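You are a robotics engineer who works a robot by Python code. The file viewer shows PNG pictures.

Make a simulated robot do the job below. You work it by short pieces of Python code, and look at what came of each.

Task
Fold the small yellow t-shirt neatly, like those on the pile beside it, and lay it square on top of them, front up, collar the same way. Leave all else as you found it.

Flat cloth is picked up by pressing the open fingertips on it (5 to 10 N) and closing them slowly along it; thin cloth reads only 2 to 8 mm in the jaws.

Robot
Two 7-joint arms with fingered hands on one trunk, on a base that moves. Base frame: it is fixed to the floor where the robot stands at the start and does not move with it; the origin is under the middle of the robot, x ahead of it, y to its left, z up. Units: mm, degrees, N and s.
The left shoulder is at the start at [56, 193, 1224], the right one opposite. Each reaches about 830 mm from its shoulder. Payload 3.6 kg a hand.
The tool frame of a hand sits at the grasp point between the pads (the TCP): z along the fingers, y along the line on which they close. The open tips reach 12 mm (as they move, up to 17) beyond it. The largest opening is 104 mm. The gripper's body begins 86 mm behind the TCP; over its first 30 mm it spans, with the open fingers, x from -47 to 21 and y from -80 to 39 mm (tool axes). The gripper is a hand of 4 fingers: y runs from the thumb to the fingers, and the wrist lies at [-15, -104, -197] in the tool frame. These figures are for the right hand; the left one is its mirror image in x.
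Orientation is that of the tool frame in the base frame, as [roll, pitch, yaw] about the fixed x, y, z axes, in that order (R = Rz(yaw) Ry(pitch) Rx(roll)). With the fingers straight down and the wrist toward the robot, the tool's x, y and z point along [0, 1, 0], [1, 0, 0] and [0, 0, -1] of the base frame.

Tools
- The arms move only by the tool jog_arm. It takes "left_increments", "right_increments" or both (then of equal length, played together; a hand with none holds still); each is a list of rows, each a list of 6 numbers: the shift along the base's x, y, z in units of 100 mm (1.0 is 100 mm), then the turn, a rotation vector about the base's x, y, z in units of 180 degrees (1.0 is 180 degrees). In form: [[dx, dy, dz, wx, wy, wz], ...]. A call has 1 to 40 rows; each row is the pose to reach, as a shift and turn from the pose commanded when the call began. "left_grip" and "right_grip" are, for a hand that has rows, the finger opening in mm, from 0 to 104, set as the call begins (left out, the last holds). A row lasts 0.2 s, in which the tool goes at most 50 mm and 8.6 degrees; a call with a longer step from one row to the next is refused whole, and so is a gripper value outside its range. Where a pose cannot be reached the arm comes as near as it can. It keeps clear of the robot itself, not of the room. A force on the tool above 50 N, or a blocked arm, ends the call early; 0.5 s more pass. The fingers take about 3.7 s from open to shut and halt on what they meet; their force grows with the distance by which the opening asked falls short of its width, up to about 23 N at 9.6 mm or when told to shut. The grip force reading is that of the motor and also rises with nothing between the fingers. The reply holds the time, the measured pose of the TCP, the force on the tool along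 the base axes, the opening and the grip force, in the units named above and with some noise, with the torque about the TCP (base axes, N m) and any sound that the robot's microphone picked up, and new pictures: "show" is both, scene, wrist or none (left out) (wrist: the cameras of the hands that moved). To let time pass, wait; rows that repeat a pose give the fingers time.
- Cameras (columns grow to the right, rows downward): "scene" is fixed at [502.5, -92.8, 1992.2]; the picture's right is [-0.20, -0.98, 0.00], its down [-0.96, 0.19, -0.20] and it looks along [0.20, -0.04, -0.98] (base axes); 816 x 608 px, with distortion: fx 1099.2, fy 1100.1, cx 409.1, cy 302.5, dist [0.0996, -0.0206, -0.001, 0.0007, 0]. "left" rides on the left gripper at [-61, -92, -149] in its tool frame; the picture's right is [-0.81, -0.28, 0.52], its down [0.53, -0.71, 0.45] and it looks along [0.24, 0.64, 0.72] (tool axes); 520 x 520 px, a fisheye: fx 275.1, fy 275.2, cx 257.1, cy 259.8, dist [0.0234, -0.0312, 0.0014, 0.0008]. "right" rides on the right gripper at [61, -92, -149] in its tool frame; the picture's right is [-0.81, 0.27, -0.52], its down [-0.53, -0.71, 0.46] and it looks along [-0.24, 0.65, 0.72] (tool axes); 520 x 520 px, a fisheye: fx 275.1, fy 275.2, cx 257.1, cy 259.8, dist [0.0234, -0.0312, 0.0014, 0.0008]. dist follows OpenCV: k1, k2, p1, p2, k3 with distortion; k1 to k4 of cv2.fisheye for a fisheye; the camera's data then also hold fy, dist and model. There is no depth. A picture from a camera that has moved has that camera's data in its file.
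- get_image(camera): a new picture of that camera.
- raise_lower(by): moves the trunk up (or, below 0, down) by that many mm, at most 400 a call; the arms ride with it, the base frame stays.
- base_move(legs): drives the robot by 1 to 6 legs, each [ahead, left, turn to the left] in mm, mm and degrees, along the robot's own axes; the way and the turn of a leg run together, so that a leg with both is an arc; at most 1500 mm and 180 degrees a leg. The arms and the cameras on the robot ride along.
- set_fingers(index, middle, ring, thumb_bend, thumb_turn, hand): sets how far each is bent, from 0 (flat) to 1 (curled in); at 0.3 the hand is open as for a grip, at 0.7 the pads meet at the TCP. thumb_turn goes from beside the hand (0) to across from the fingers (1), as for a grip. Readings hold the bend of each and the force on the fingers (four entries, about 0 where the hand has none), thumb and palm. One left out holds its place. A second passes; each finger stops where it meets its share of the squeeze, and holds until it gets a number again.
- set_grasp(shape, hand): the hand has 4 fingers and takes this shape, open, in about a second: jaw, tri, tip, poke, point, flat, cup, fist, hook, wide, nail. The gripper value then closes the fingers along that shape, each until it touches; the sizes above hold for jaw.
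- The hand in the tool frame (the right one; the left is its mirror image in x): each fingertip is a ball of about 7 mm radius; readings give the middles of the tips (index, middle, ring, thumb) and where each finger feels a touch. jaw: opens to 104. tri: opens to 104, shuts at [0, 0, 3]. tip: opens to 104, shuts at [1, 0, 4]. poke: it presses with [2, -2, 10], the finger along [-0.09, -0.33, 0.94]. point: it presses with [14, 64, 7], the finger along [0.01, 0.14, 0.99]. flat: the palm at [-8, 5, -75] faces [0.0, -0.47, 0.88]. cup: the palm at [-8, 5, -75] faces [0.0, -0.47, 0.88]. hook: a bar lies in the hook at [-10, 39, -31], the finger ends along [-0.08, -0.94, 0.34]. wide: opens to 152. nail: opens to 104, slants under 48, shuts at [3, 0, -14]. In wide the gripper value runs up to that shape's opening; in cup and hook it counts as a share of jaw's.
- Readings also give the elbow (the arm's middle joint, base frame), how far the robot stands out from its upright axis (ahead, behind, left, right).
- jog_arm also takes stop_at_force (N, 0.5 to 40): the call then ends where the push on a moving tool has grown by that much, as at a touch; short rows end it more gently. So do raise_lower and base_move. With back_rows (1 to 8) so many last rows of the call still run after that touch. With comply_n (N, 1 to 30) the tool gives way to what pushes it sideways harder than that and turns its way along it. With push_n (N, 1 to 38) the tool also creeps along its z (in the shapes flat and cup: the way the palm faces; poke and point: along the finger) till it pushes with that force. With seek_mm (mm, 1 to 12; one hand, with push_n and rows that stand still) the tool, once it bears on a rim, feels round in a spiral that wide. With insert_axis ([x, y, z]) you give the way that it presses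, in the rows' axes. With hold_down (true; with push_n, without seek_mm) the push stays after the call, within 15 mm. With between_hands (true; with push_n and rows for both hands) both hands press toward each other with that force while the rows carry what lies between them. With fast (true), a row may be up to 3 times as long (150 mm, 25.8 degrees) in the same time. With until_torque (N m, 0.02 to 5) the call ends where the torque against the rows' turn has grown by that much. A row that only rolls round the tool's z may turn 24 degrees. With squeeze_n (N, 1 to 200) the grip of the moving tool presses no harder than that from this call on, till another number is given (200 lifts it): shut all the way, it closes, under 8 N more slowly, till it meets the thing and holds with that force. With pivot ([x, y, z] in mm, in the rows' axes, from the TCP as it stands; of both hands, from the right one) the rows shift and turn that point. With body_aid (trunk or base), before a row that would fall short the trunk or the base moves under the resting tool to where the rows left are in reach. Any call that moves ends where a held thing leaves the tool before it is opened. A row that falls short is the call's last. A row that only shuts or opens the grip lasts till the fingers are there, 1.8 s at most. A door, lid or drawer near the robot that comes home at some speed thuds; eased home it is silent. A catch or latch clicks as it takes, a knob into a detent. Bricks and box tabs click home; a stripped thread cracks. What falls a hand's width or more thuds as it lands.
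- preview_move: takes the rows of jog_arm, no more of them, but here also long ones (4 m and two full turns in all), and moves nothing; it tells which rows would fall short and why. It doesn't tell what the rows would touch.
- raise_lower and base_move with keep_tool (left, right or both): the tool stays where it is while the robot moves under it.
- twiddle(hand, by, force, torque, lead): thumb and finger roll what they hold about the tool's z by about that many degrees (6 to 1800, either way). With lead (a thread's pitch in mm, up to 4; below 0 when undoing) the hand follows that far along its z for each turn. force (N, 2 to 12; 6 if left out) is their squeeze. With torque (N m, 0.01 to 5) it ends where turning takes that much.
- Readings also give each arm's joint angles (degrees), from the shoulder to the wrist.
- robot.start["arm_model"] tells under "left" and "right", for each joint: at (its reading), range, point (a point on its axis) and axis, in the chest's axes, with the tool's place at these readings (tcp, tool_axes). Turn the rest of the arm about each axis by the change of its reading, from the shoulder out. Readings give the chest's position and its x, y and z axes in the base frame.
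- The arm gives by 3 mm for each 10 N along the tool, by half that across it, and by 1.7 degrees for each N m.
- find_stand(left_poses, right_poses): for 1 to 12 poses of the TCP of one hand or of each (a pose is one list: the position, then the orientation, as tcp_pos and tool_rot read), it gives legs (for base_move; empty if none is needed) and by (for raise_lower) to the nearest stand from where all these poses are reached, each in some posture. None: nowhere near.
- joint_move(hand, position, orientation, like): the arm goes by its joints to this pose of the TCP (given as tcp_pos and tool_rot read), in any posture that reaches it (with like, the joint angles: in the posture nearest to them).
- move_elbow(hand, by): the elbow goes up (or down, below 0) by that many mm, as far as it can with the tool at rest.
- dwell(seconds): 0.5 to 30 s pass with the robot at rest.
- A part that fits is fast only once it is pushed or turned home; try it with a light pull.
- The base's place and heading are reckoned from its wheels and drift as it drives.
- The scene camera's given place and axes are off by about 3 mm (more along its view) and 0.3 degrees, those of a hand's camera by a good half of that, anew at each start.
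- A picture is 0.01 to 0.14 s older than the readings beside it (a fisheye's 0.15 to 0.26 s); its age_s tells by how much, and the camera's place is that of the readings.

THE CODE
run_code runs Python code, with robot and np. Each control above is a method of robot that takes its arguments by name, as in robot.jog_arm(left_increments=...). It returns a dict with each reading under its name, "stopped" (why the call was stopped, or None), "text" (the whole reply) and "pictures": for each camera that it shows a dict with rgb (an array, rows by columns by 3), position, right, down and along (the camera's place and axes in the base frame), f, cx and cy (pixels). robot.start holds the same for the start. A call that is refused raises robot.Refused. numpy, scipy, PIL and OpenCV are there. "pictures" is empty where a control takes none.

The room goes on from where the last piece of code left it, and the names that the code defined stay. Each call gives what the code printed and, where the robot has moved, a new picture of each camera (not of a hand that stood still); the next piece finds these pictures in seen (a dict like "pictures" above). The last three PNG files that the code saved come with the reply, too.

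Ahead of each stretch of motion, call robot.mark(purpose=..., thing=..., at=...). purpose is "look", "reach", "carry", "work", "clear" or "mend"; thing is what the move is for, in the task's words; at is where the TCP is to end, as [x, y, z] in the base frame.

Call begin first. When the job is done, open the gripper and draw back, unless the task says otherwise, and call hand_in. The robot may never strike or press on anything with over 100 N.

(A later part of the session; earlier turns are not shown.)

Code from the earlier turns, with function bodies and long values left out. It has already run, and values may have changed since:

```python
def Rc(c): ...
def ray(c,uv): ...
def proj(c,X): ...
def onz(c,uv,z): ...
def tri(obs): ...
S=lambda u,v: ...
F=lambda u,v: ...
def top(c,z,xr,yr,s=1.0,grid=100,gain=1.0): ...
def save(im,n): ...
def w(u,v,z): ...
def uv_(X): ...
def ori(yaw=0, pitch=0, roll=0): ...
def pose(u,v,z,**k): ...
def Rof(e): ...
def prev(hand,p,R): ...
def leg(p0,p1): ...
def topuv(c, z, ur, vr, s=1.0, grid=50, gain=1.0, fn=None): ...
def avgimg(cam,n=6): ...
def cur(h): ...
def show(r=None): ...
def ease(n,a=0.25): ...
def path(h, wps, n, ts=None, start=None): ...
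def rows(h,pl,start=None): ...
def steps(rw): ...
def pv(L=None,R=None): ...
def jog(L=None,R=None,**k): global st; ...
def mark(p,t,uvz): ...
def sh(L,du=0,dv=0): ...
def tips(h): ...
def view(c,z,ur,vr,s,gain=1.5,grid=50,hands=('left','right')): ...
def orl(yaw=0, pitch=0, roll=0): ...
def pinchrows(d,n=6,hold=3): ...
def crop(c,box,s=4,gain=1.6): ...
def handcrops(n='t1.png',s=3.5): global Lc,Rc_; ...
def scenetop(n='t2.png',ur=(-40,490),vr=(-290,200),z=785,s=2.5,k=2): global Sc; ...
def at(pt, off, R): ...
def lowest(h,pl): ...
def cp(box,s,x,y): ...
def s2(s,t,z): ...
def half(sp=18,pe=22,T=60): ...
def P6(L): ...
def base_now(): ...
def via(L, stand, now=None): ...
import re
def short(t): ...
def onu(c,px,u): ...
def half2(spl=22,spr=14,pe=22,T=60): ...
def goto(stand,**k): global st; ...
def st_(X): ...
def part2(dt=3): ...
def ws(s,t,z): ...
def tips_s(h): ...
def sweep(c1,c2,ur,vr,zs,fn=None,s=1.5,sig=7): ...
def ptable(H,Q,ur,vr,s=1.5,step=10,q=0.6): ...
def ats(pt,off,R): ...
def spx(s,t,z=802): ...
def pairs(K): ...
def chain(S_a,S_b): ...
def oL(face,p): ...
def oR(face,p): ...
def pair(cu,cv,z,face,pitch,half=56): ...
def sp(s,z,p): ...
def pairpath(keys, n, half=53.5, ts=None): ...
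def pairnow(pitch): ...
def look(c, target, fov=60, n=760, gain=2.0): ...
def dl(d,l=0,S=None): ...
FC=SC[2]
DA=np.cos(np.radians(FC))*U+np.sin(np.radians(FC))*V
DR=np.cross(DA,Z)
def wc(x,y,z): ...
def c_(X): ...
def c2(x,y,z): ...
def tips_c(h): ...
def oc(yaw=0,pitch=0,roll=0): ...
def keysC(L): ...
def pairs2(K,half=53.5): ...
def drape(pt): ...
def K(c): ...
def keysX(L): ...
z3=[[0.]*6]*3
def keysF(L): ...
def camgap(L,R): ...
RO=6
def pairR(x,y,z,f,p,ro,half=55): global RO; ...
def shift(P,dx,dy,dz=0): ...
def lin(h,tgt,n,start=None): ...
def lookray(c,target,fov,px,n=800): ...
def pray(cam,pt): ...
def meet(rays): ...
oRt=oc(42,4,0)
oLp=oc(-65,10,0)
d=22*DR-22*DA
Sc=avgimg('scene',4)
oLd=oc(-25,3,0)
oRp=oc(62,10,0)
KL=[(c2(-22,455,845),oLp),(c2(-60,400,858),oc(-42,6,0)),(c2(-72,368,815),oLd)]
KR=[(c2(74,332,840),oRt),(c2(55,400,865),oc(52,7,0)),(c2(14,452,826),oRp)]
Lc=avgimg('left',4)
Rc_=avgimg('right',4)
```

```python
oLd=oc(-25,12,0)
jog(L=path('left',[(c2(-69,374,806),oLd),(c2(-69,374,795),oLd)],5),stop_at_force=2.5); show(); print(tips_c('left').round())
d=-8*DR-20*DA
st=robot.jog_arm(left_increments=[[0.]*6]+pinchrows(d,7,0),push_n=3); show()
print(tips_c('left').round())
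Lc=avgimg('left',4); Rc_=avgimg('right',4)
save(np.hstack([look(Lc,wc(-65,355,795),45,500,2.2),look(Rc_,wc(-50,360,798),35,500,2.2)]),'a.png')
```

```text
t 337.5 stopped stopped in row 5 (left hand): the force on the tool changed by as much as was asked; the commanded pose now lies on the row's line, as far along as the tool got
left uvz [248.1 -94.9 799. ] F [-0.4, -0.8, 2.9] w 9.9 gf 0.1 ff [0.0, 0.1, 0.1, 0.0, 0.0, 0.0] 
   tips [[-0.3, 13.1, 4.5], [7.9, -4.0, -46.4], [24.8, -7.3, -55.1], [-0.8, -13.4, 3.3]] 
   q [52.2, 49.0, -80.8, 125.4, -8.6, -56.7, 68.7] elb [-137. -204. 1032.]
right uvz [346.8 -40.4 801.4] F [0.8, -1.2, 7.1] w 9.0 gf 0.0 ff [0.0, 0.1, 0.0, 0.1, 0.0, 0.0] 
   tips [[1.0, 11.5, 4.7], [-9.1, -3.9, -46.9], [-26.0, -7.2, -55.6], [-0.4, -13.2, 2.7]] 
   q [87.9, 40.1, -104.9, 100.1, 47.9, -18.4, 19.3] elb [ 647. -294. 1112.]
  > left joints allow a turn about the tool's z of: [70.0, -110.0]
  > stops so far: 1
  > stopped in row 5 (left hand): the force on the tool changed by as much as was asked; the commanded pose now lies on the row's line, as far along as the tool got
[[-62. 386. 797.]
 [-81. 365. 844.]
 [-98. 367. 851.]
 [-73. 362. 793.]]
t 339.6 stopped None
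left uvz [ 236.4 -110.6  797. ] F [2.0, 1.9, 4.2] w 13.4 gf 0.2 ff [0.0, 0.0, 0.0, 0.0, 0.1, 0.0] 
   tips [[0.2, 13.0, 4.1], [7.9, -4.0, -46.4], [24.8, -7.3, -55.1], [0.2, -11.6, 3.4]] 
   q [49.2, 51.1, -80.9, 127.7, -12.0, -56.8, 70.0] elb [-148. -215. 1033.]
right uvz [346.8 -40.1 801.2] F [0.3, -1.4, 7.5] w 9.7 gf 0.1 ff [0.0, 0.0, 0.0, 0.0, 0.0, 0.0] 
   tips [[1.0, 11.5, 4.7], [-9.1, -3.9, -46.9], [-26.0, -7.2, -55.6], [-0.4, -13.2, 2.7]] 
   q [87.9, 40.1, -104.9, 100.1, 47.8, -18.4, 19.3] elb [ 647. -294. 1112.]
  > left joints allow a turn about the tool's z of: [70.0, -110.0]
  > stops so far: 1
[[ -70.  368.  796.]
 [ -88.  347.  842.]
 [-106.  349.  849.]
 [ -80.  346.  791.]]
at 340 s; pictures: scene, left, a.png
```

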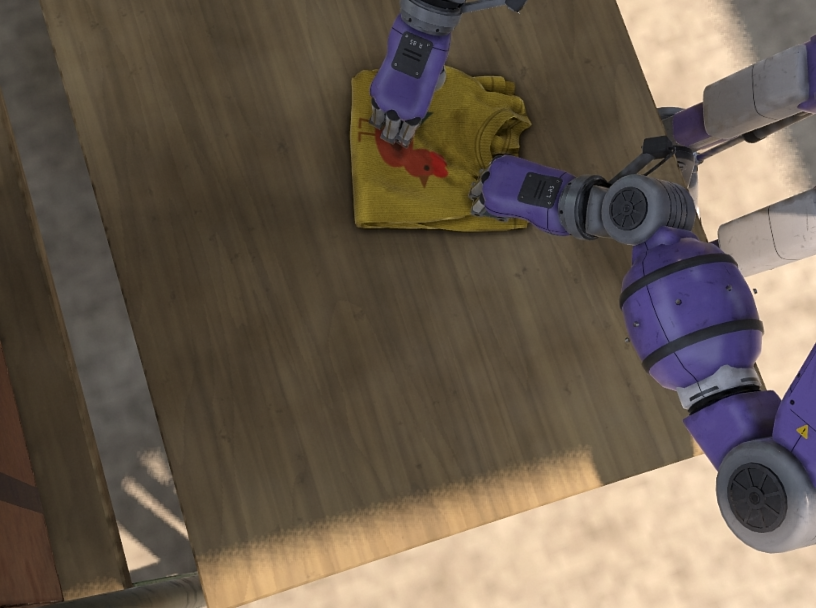

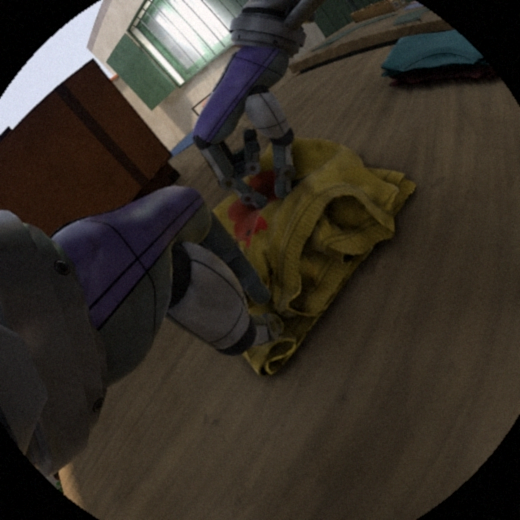

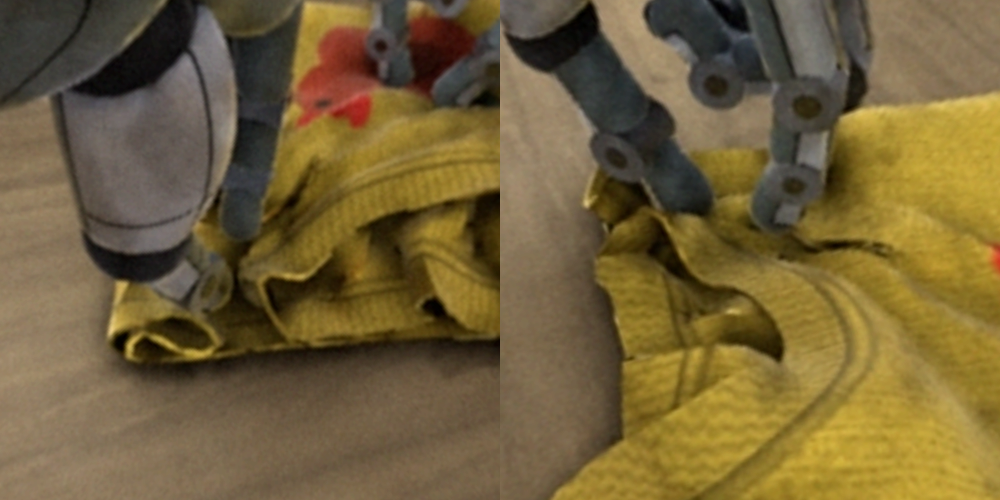

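```python
mark('clear','yellow t-shirt',c2(0,450,930))
KL=[(c2(-78,356,840),oLd),(c2(-80,430,925),oL(FC-3,-5))]
KR=[(c2(16,452,845),oRp),(c2(75,440,925),oR(FC-3,-5))]
print(short(pv(KL,KR)))
jog(L=path('left',KL,10),R=path('right',KR,10)); show()
Rc_=avgimg('right',8); Lc=avgimg('left',8); Sc=avgimg('scene',4)
save(np.hstack([topuv(c,800,(-130,120),(280,560),s=2.0,grid=20,gain=1.9,fn=wc) for c in (Lc,Rc_)]),'a.png')
save(look(Rc_,wc(-10,400,800),52,800,2.0),'b.png')
save(look(Lc,wc(-10,400,800),52,800,2.0),'c.png')
```

```text
every row is in reach
t 342.1 stopped None
left uvz [250.3 -38.5 922.9] F [0.5, -0.4, -0.4] w 12.8 gf 0.1 ff [0.0, 0.0, 0.0, 0.0, 0.0, 0.1] 
   tips [[-1.1, 11.9, 4.6], [7.9, -4.0, -46.4], [24.8, -7.3, -55.1], [-0.3, -14.1, 4.0]] 
   q [74.2, 46.4, -67.1, 126.2, 41.8, -77.5, 59.3] elb [-109. -134. 1091.]
right uvz [403.1 -67.8 921.6] F [-0.2, -0.5, 0.6] w 11.3 gf 0.1 ff [0.0, 0.0, 0.1, 0.0, 0.0, 0.1] 
   tips [[1.0, 11.5, 4.7], [-9.1, -3.9, -46.9], [-26.0, -7.2, -55.6], [-0.4, -13.2, 2.7]] 
   q [88.9, 46.9, -84.1, 125.0, 41.6, -74.3, 75.6] elb [ 671. -315. 1136.]
  > left joints allow a turn about the tool's z of: [220.0, -110.0]
  > right joints allow a turn about the tool's z of: [110.0, -220.0]
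  > stops so far: 1
at 342 s; pictures: scene, right, left, a.png, b.png, c.png
```

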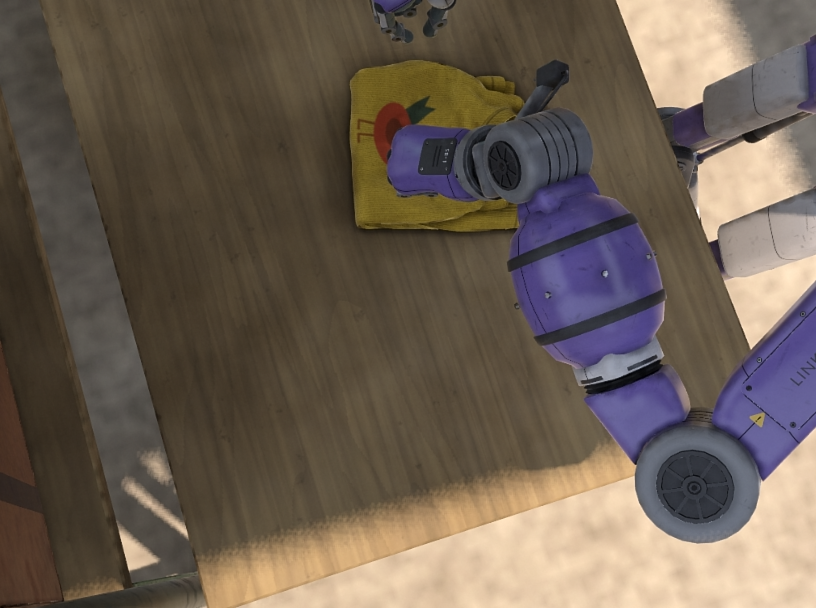

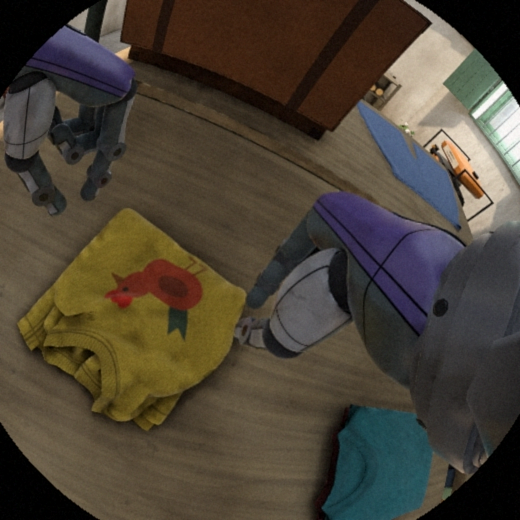

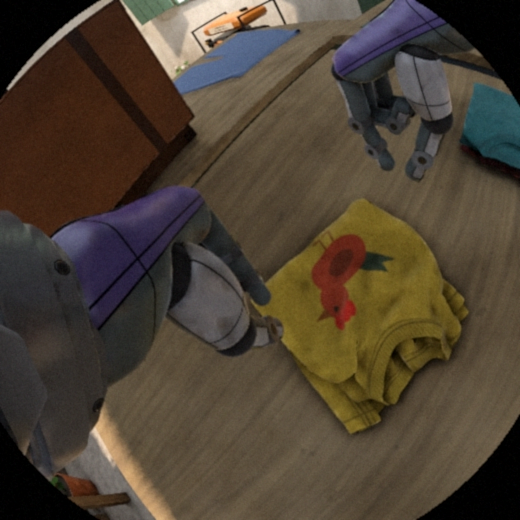

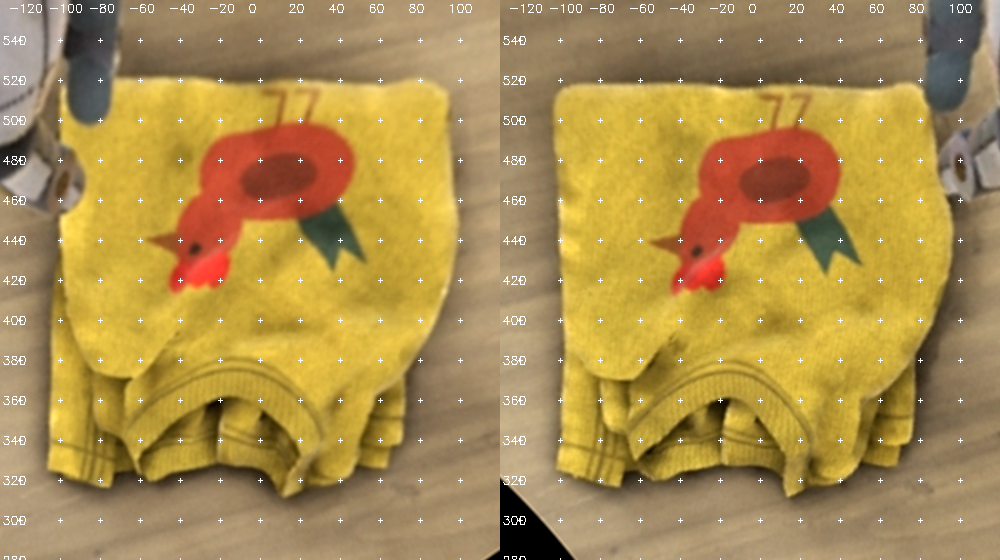

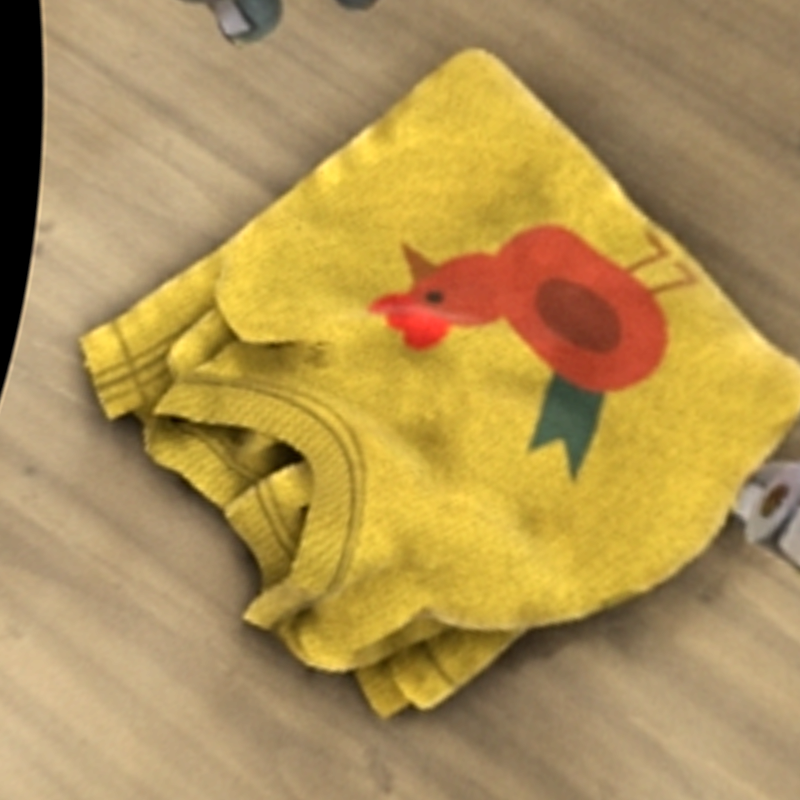

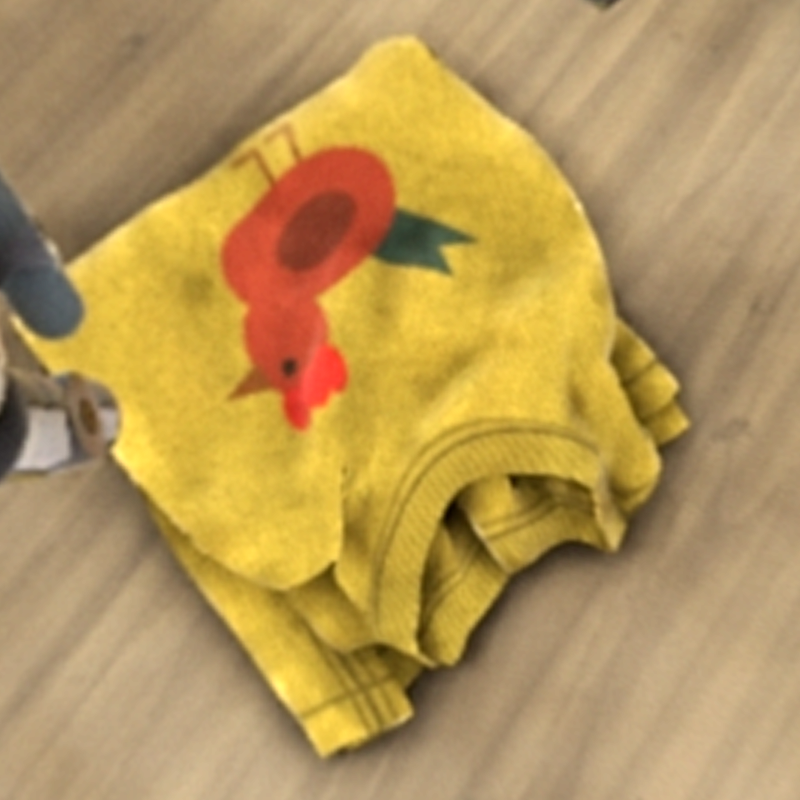

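```python
mark('work','yellow t-shirt left shoulder (stroke it out)',c2(-80,325,795))
oLd=oc(-35,22,0); oRp=oc(60,10,0)
offT=np.array([0,-19,3.])
def thumb_at(x,y,z,R=None): return at(c2(x,y,z),offT,R or oLd)
KL=[(c2(-70,385,860),oc(-28,12,0)),thumb_at(-66,353,812)]
KR=[(c2(25,450,865),oc(40,5,2)),(c2(-12,455,822),oRp)]
print(short(pv(KL+[thumb_at(-66,353,793),thumb_at(-82,322,791)],KR+[(c2(-12,455,796),oRp)]*2)))
jog(L=path('left',KL,9),R=path('right',KR,9),left_grip=24)
jog(R=path('right',[(c2(-12,455,794),oRp)],4),stop_at_force=3)
st=robot.jog_arm(right_increments=z3,push_n=8,hold_down=True); show()
print(tips_c('left').round(),tips_c('right').round())
Lc=avgimg('left',4); Rc_=avgimg('right',4)
save(np.hstack([topuv(c,797,(-120,-10),(310,440),s=4.4,grid=10,gain=2.0,fn=wc) for c in (Lc,Rc_)]),'a.png')
```

```text
every row is in reach
t 347.0 stopped None
left uvz [ 257.7 -105.4  822.1] F [0.4, 0.1, -0.3] w 24.4 gf 0.0 ff [0.1, 0.0, 0.1, 0.1, 0.2, 0.0] 
   tips [[-0.3, 18.5, 4.2], [7.9, -4.0, -46.4], [24.8, -7.3, -55.1], [0.4, -20.1, 3.0]] 
   q [45.7, 53.7, -76.5, 127.3, -19.3, -41.9, 68.2] elb [-161. -227. 1039.]
right uvz [322.6 -30.2 799. ] F [1.2, -1.7, 6.3] w 10.3 gf 0.1 ff [0.0, 0.1, 0.0, 0.1, 0.0, 0.0] 
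   tips [[1.0, 11.5, 4.7], [-8.9, -3.3, -47.0], [-26.0, -7.2, -55.6], [0.7, -13.2, 2.0]] 
   q [86.5, 35.9, -103.4, 98.8, 39.9, -21.8, 29.0] elb [ 630. -281. 1103.]
  > right joints allow a turn about the tool's z of: [150.0, -10.0]
  > stops so far: 1
[[-45. 381. 825.]
 [-75. 354. 864.]
 [-92. 358. 870.]
 [-67. 352. 812.]] [[-24. 461. 796.]
 [  1. 457. 845.]
 [ 15. 470. 853.]
 [ -2. 448. 795.]]
at 347 s; pictures: scene, right, left, a.png
```

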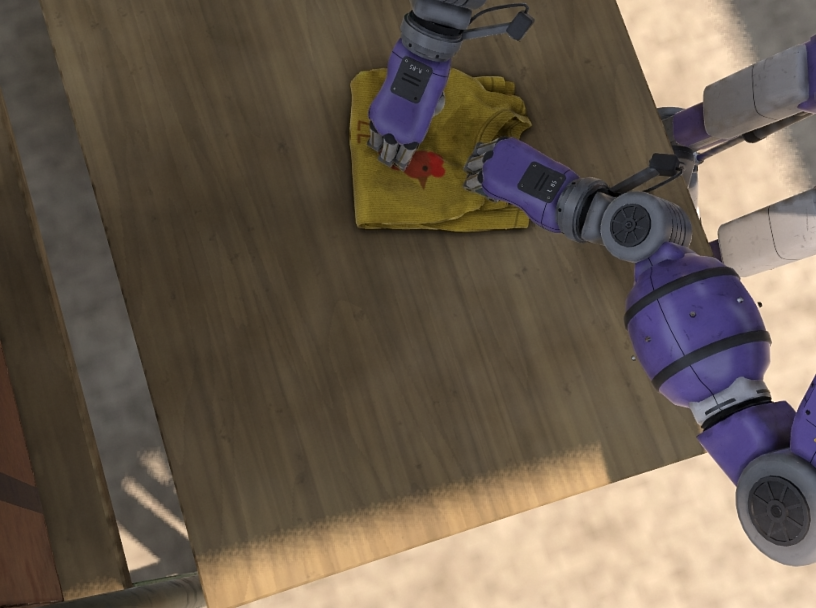

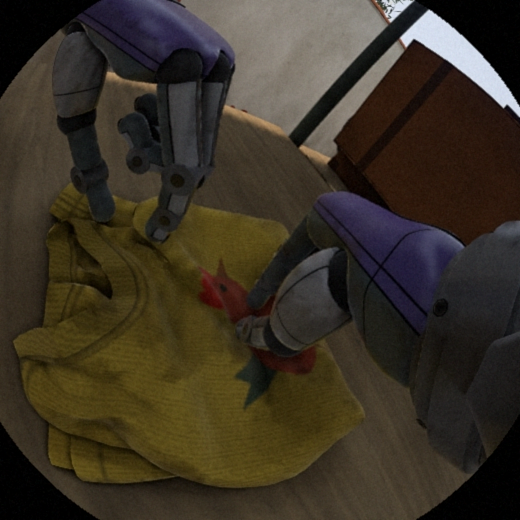

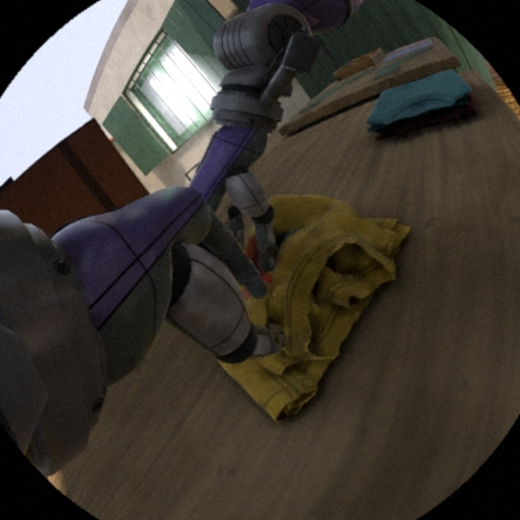

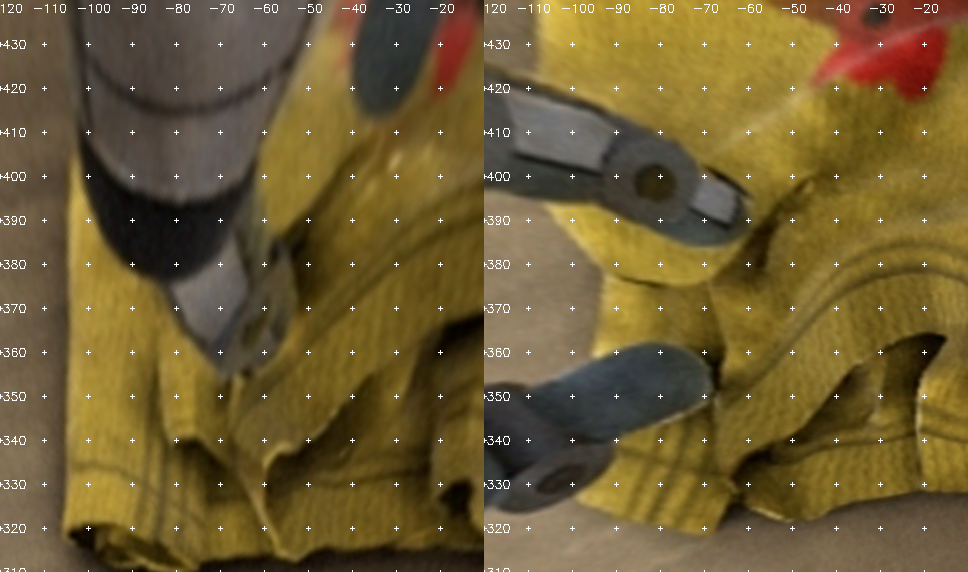

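```python
jog(L=path('left',[thumb_at(-67,356,790)],4),stop_at_force=2); print(tips_c('left').round(),st['left_wrist_force'])
d=-7*DR-18*DA
st=robot.jog_arm(left_increments=pinchrows(d,6,0),push_n=2); show()
print(tips_c('left').round())
Lc=avgimg('left',4); Rc_=avgimg('right',4)
save(np.hstack([topuv(c,797,(-120,-10),(300,430),s=4.4,grid=10,gain=2.0,fn=wc) for c in (Lc,Rc_)]),'a.png')
```

```text
[[-46. 384. 809.]
 [-76. 356. 848.]
 [-93. 361. 854.]
 [-66. 355. 795.]] [0.8, 0.0, 1.3]
t 350.4 stopped None
left uvz [ 247.8 -117.   803.2] F [1.9, 1.6, 3.5] w 24.6 gf 0.0 ff [0.0, 0.1, 0.0, 0.1, 0.1, 0.0] 
   tips [[-0.3, 18.5, 4.2], [7.9, -4.0, -46.4], [24.8, -7.3, -55.1], [-0.3, -19.4, 3.9]] 
   q [40.6, 54.1, -75.0, 125.4, -25.0, -39.2, 70.6] elb [-167. -242. 1033.]
right uvz [321.6 -30.5 797. ] F [1.1, -1.8, 7.5] w 8.6 gf 1.0 ff [0.1, 0.0, 0.0, 0.0, 0.1, 0.0] 
   tips [[1.4, 7.9, 3.4], [-8.4, -4.6, -53.9], [-25.2, -5.9, -62.7], [-0.8, -8.3, 2.4]] 
   q [86.0, 35.7, -103.2, 98.5, 39.6, -21.6, 29.0] elb [ 630. -281. 1101.]
  > left joints allow a turn about the tool's z of: [290.0, -130.0]
  > stops so far: 1
[[-52. 368. 806.]
 [-82. 340. 845.]
 [-99. 344. 851.]
 [-72. 339. 792.]]
at 351 s; pictures: scene, right, left, a.png
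```

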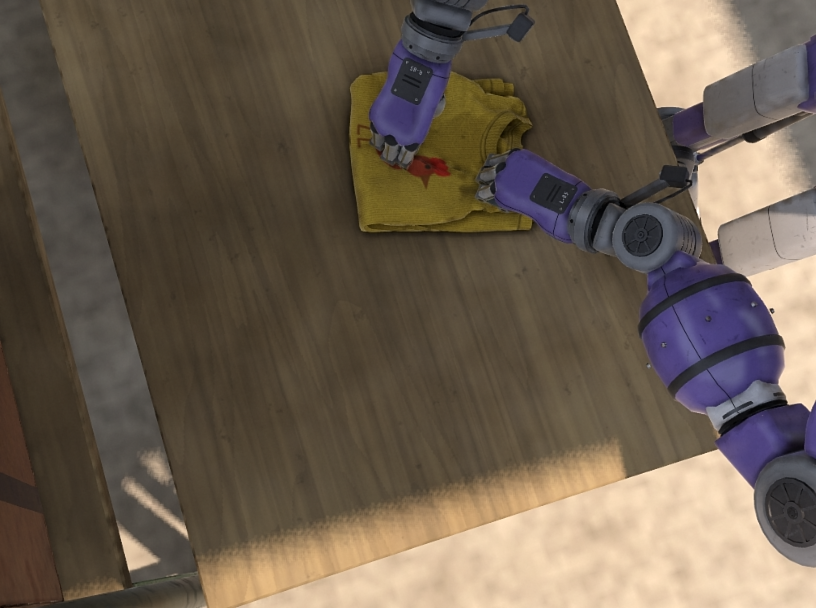

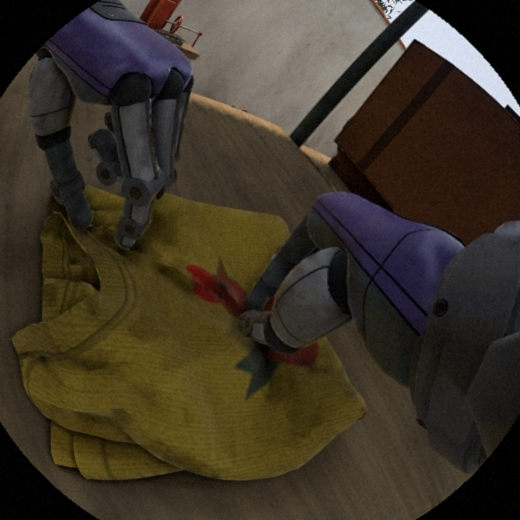

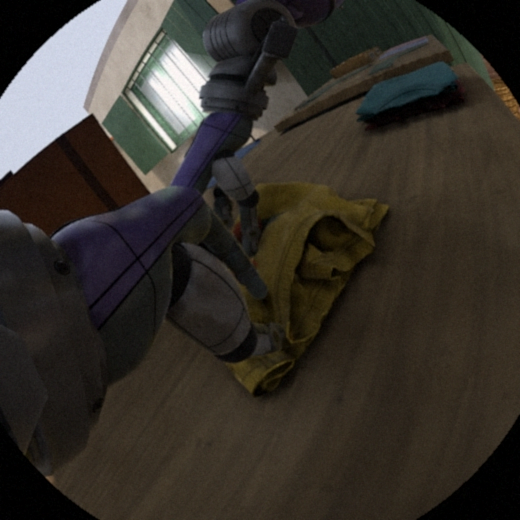

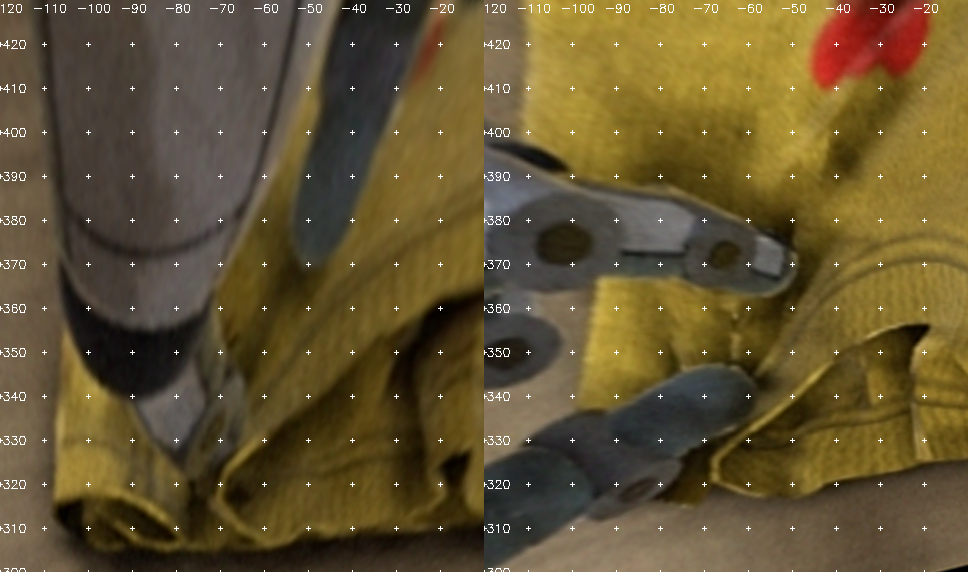

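```python
mark('clear','yellow t-shirt',c2(0,480,915))
KL=[(c2(-63,356,845),oLd),(c2(-72,460,918),oL(FC-1,-8))]
KR=[(c2(-10,455,835),oRp),(c2(62,462,918),oR(FC-1,-8))]
print(short(pv(KL,KR)))
pL=path('left',KL,11); pR=path('right',KR,11)
print(steps(rows('left',pL)),steps(rows('right',pR)))
jog(L=pL,R=pR,left_grip=50,right_grip=50); show()
Rc_=avgimg('right',8); Lc=avgimg('left',8); Sc=avgimg('scene',4)
save(np.hstack([topuv(c,800,(-130,120),(280,560),s=2.0,grid=20,gain=1.9,fn=wc) for c in (Lc,Rc_)]),'a.png')
save(look(Rc_,wc(-10,410,800),56,800,2.0),'b.png')
save(look(Lc,wc(-10,410,800),56,800,2.0),'c.png')
```

```text
every row is in reach
(np.float64(21.8), np.float64(4.9)) (np.float64(22.2), np.float64(6.9))
t 353.3 stopped None
left uvz [265.7 -10.9 916.7] F [0.4, -0.3, -0.4] w 51.2 gf 0.0 ff [0.0, 0.0, 0.1, 0.0, 0.0, 0.0] 
   tips [[-0.2, 31.6, 3.4], [7.9, -4.0, -46.4], [24.8, -7.3, -55.1], [-0.1, -33.5, 3.3]] 
   q [75.6, 41.0, -65.7, 117.2, 44.5, -79.1, 56.6] elb [ -82. -122. 1084.]
right uvz [397.4 -42.6 914.6] F [-0.8, -0.7, 0.5] w 49.6 gf 0.1 ff [0.0, 0.0, 0.0, 0.0, 0.1, 0.0] 
   tips [[0.2, 32.5, 3.7], [-7.5, -2.9, -48.1], [-24.4, -7.2, -55.5], [-0.2, -33.7, 2.7]] 
   q [92.9, 42.9, -87.1, 117.1, 47.0, -70.6, 71.6] elb [ 660. -293. 1144.]
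  > left joints allow a turn about the tool's z of: [210.0, -120.0]
  > right joints allow a turn about the tool's z of: [120.0, -210.0]
  > stops so far: 1
at 353 s; pictures: scene, right, left, a.png, b.png, c.png
```

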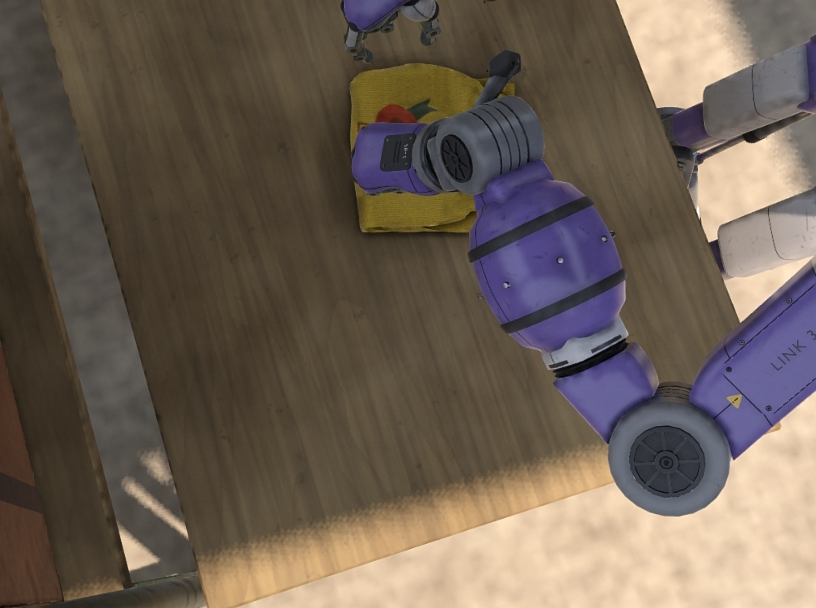

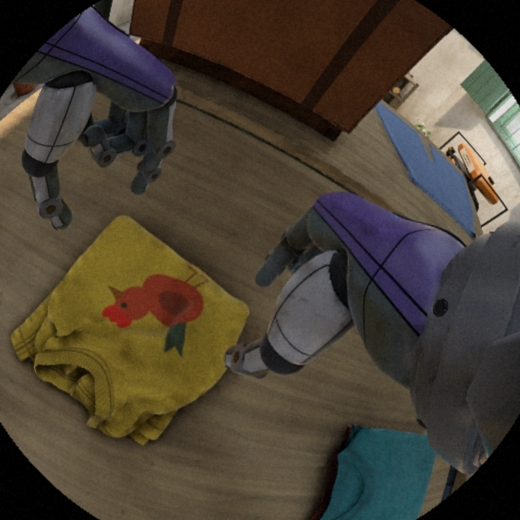

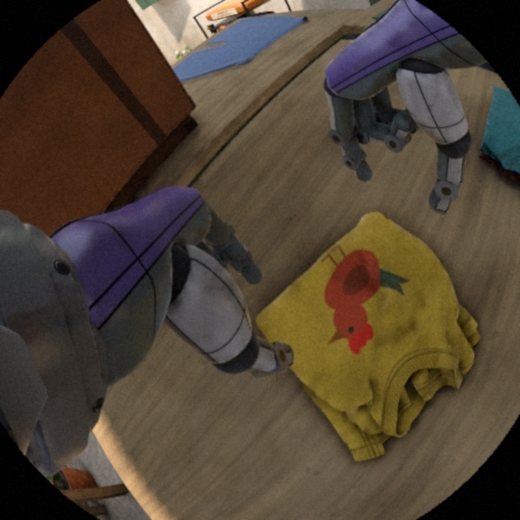

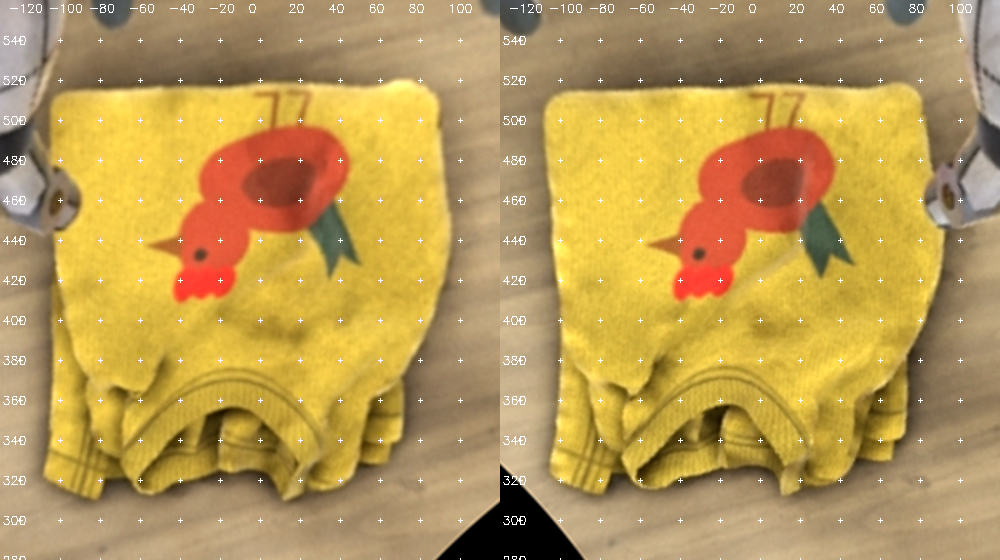

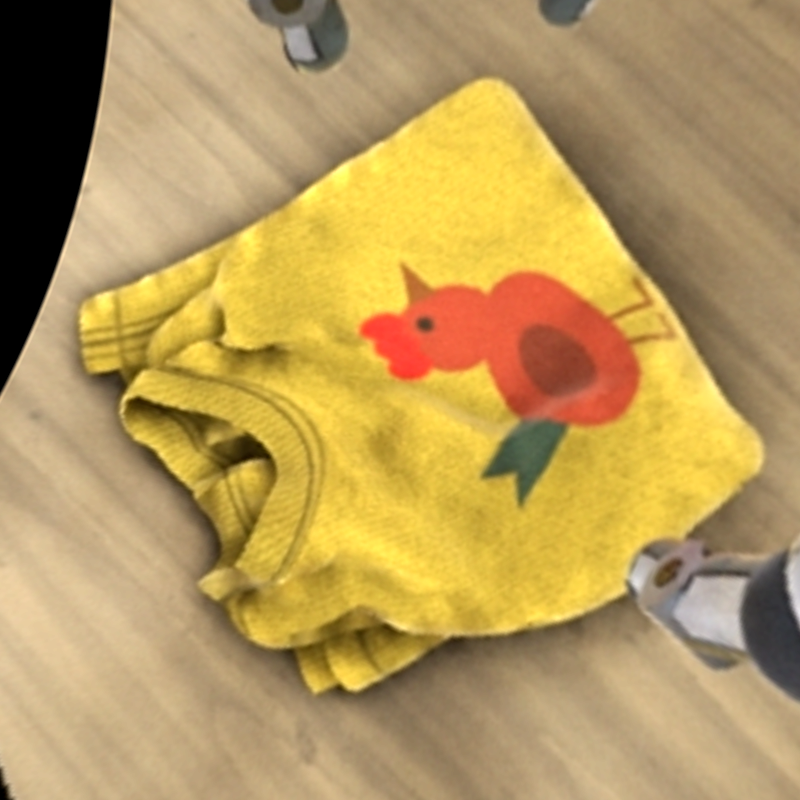

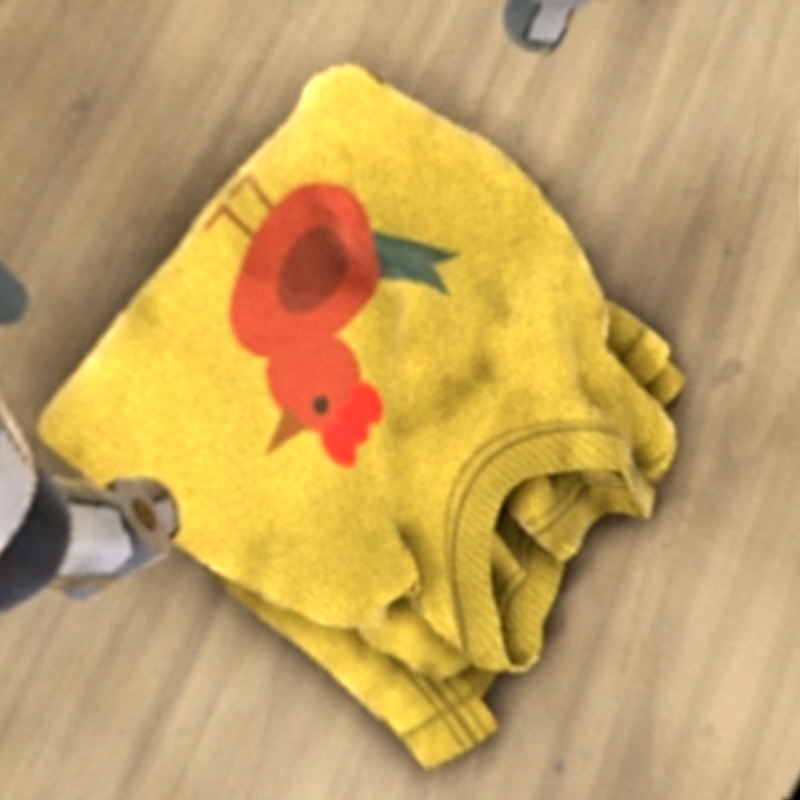

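```python
HALF=64
def P2(cu,cv,z,face,p,ro=6,half=HALF):
    global RO
    old=RO; RO=ro; out=pair(cu,cv,z,face,p,half=half); RO=old; return out
pu,pv_,_=c2(-8,513,0); FP=FC-0.5
def chain_keys(pend=-30):
    return [(pu,pv_,860,FP,-10),(pu,pv_,797,FP,-10),(*c2(-8,470,0)[:2],920,FP,-10),(*c2(-8,400,0)[:2],1040,FP,-8),
            (440,-110,1045,40,-8),(570,-177,1040,1,-8),(640,-177,965,1,-10),(720,-177,885,1,-18),(790,-177,824,1,pend)]
def tryst(S_,pend=-30,first=True):
    X=[P2(*k) for k in chain_keys(pend)]; L=[x[0] for x in X]; R=[x[1] for x in X]
    if first: return short(pv(via(L,S_),via(R,S_)))
    return short(pv(L[:4]+via(L[5:],S_),R[:4]+via(R[5:],S_)))
for S_ in [(380,-490,50),(380,-490,60),(420,-490,60),(350,-480,50),(350,-480,60)]:
    print(S_,re.sub(r'; (another|the last)[^)]*','',tryst(S_)))
```

```text
(380, -490, 50) left hand would fall short: row 4, 5, 9 (row 4: joint 4 at its end (1 is at the shoulder); short by 47.0 mm and 1.0 degrees) | right hand would fall short: row 2 (row 2: joint 2 at its end (1 is at the shoulder); short by 7.0 mm and 0.0 degrees)
(380, -490, 60) left hand would fall short: row 4, 9 (row 4: joint 4 at its end (1 is at the shoulder); short by 17.0 mm and 0.0 degrees)
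(420, -490, 60) left hand would fall short: row 9 (row 9: the arm would meet the other arm; short by 15.0 mm and 2.0 degrees) | right hand would fall short: row 7, 8, 9 (row 7: the arm would meet the robot's body; short by 74.0 mm and 1.0 degrees)
(350, -480, 50) left hand would fall short: row 4, 5, 9 (row 4: joint 4 at its end (1 is at the shoulder); short by 76.0 mm and 2.0 degrees)
(350, -480, 60) left hand would fall short: row 4, 5, 9 (row 4: joint 4 at its end (1 is at the shoulder); short by 44.0 mm and 1.0 degrees; no clear posture reaches the last pose from here; it does with the base 71.0 mm ahead and -71.0 to the left and the trunk moved by -150.0) | right hand would fall short: row 7 (row 7: joint 4 at its end (1 is at the shoulder); short by 92.0 mm and 2.0 degrees)
at 353 s; pictures: scene
```

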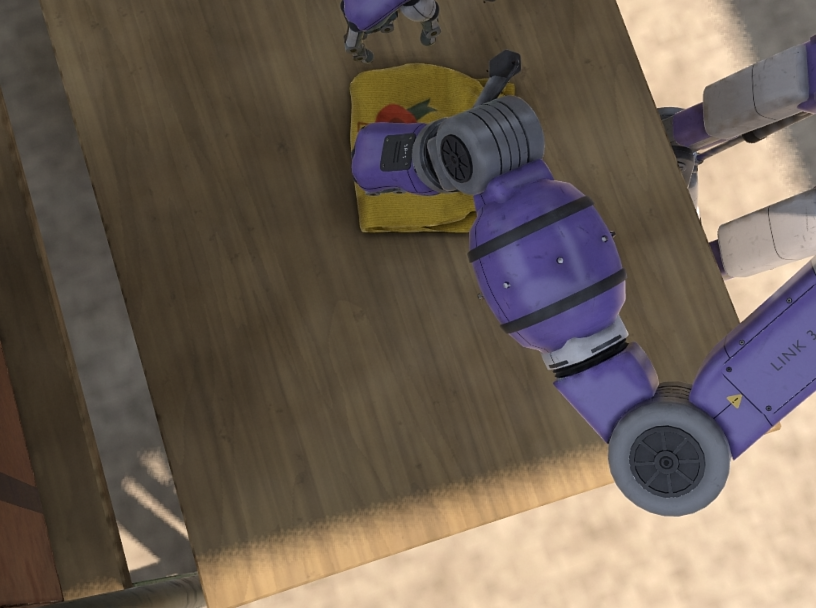

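```python
def chain_keys(pend=-30):
    return [(pu,pv_,860,FP,-10),(pu,pv_,797,FP,-10),(*c2(-8,490,0)[:2],920,FP,-10),(*c2(0,470,0)[:2],1040,FP-2,-10),
            (480,-60,1045,38,-10),(570,-177,1040,1,-10),(640,-177,965,1,-10),(720,-177,885,1,-12),(790,-177,824,1,pend)]
for S_ in [(380,-485,50),(400,-485,50),(420,-485,50),(400,-490,45),(430,-495,45),(400,-485,55)]:
  for pe in (-12,-25):
    print(S_,pe,re.sub(r'; (another|the last|no clear)[^)]*','',tryst(S_,pe)))
```

```text
(380, -485, 50) -12 every row is in reach
(380, -485, 50) -25 every row is in reach
(400, -485, 50) -12 right hand would fall short: row 2 (row 2: joint 2 at its end (1 is at the shoulder); short by 59.0 mm and 0.0 degrees)
(400, -485, 50) -25 right hand would fall short: row 2 (row 2: joint 2 at its end (1 is at the shoulder); short by 59.0 mm and 0.0 degrees)
(420, -485, 50) -12 right hand would fall short: row 1, 2, 3 (row 1: joint 2 at its end (1 is at the shoulder); short by 15.0 mm and 1.0 degrees)
(420, -485, 50) -25 right hand would fall short: row 1, 2, 3 (row 1: joint 2 at its end (1 is at the shoulder); short by 15.0 mm and 1.0 degrees)
(400, -490, 45) -12 right hand would fall short: row 1, 2, 3, 4 (row 1: joint 2 at its end (1 is at the shoulder); short by 33.0 mm and 2.0 degrees)
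(400, -490, 45) -25 right hand would fall short: row 1, 2, 3, 4 (row 1: joint 2 at its end (1 is at the shoulder); short by 33.0 mm and 2.0 degrees)
(430, -495, 45) -12 right hand would fall short: row 1, 2, 3, 4, 5 (row 1: joint 2 at its end (1 is at the shoulder); short by 58.0 mm and 4.0 degrees)
(430, -495, 45) -25 right hand would fall short: row 1, 2, 3, 4, 5 (row 1: joint 2 at its end (1 is at the shoulder); short by 58.0 mm and 4.0 degrees)
(400, -485, 55) -12 every row is in reach
(400, -485, 55) -25 every row is in reach
at 353 s; pictures: scene
```

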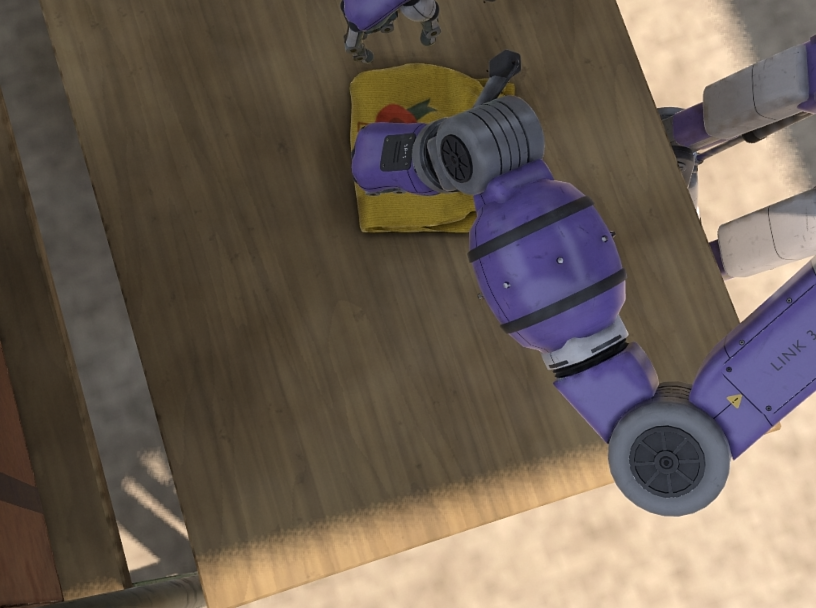

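```python
for S_ in [(388,-485,53),(378,-475,53),(398,-475,53),(378,-495,53),(398,-495,53),(388,-485,51),(388,-485,55)]:
    print(S_,re.sub(r'; (another|the last|no clear)[^)]*','',tryst(S_,-25)))
print(base_now())
```

```text
(388, -485, 53) every row is in reach
(378, -475, 53) left hand would fall short: row 9 (row 9: the arm is stretched; short by 5.0 mm and 1.0 degrees)
(398, -475, 53) every row is in reach
(378, -495, 53) left hand would fall short: row 9 (row 9: the arm is stretched; short by 12.0 mm and 2.0 degrees)
(398, -495, 53) right hand would fall short: row 2 (row 2: joint 2 at its end (1 is at the shoulder); short by 5.0 mm and 0.0 degrees)
(388, -485, 51) every row is in reach
(388, -485, 55) left hand would fall short: row 9 (row 9: the arm is stretched; short by 7.0 mm and 1.0 degrees)
(np.float64(218.2129616981032), np.float64(-473.7377685459986), 75.3)
at 353 s; pictures: scene
```

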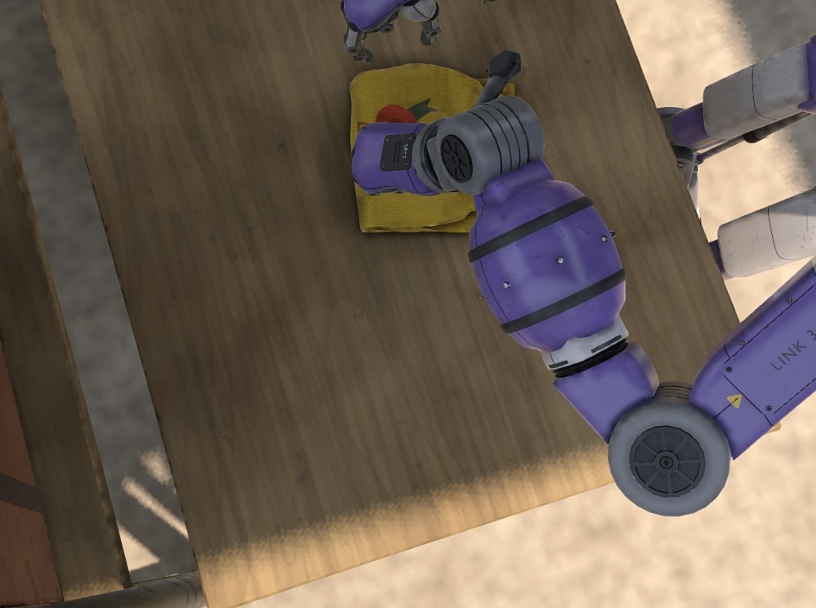

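```python
mark('reach','yellow t-shirt folded end',(pu,pv_,797))
goto((393,-480,53),keep_tool='both')
show()
```

```text
base [ 387.3 -479.7   52.9] None
t 357.6 stopped None
left uvz [263.5 -10.2 916.6] F [0.5, -0.8, -0.4] w 51.2 gf 0.0 ff [0.0, 0.1, 0.0, 0.1, 0.0, 0.1] 
   tips [[-0.2, 31.6, 3.4], [7.9, -4.0, -46.4], [24.8, -7.3, -55.1], [-0.1, -33.5, 3.3]] 
   q [57.1, 111.4, -72.6, 133.8, 48.4, -29.1, 63.1] elb [ 1.000e+00 -1.740e+02  1.305e+03]
right uvz [394.8 -43.  914.1] F [-0.5, -0.2, 0.2] w 49.6 gf 0.1 ff [0.0, 0.0, 0.0, 0.0, 0.0, 0.0] 
   tips [[0.2, 32.5, 3.7], [-7.5, -2.9, -48.1], [-24.4, -7.2, -55.5], [-0.2, -33.7, 2.7]] 
   q [91.7, -11.8, -91.7, 88.8, 44.3, -76.9, 73.2] elb [ 669. -275. 1121.]
  > stops so far: 1
at 358 s; pictures: scene
```

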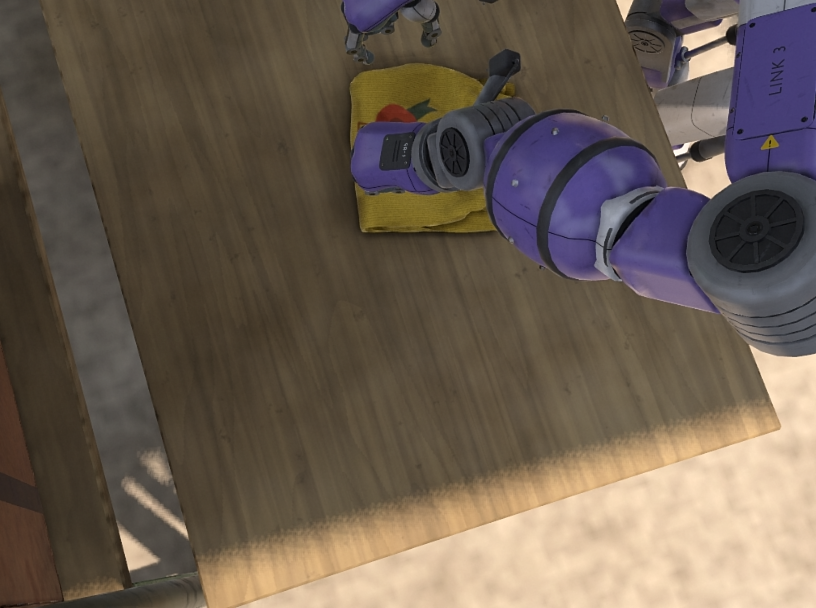

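```python
st=robot.set_grasp(shape='jaw',hand='left'); st=robot.set_grasp(shape='jaw',hand='right')
for pe in (-15,-25):
    X=[P2(*k) for k in chain_keys(pe)]; print(pe,short(pv([x[0] for x in X],[x[1] for x in X])))
Rc_=avgimg('right',8); Lc=avgimg('left',8)
save(np.hstack([topuv(c,800,(-130,120),(280,560),s=2.0,grid=20,gain=1.9,fn=wc) for c in (Lc,Rc_)]),'a.png')
save(np.hstack([topuv(c,805,(540,840),(-310,-50),s=1.7,grid=20,gain=1.9) for c in (Lc,Rc_)]),'b.png')
```

```text
-15 every row is in reach
-25 every row is in reach
at 360 s; pictures: scene, right, left, a.png, b.png
```

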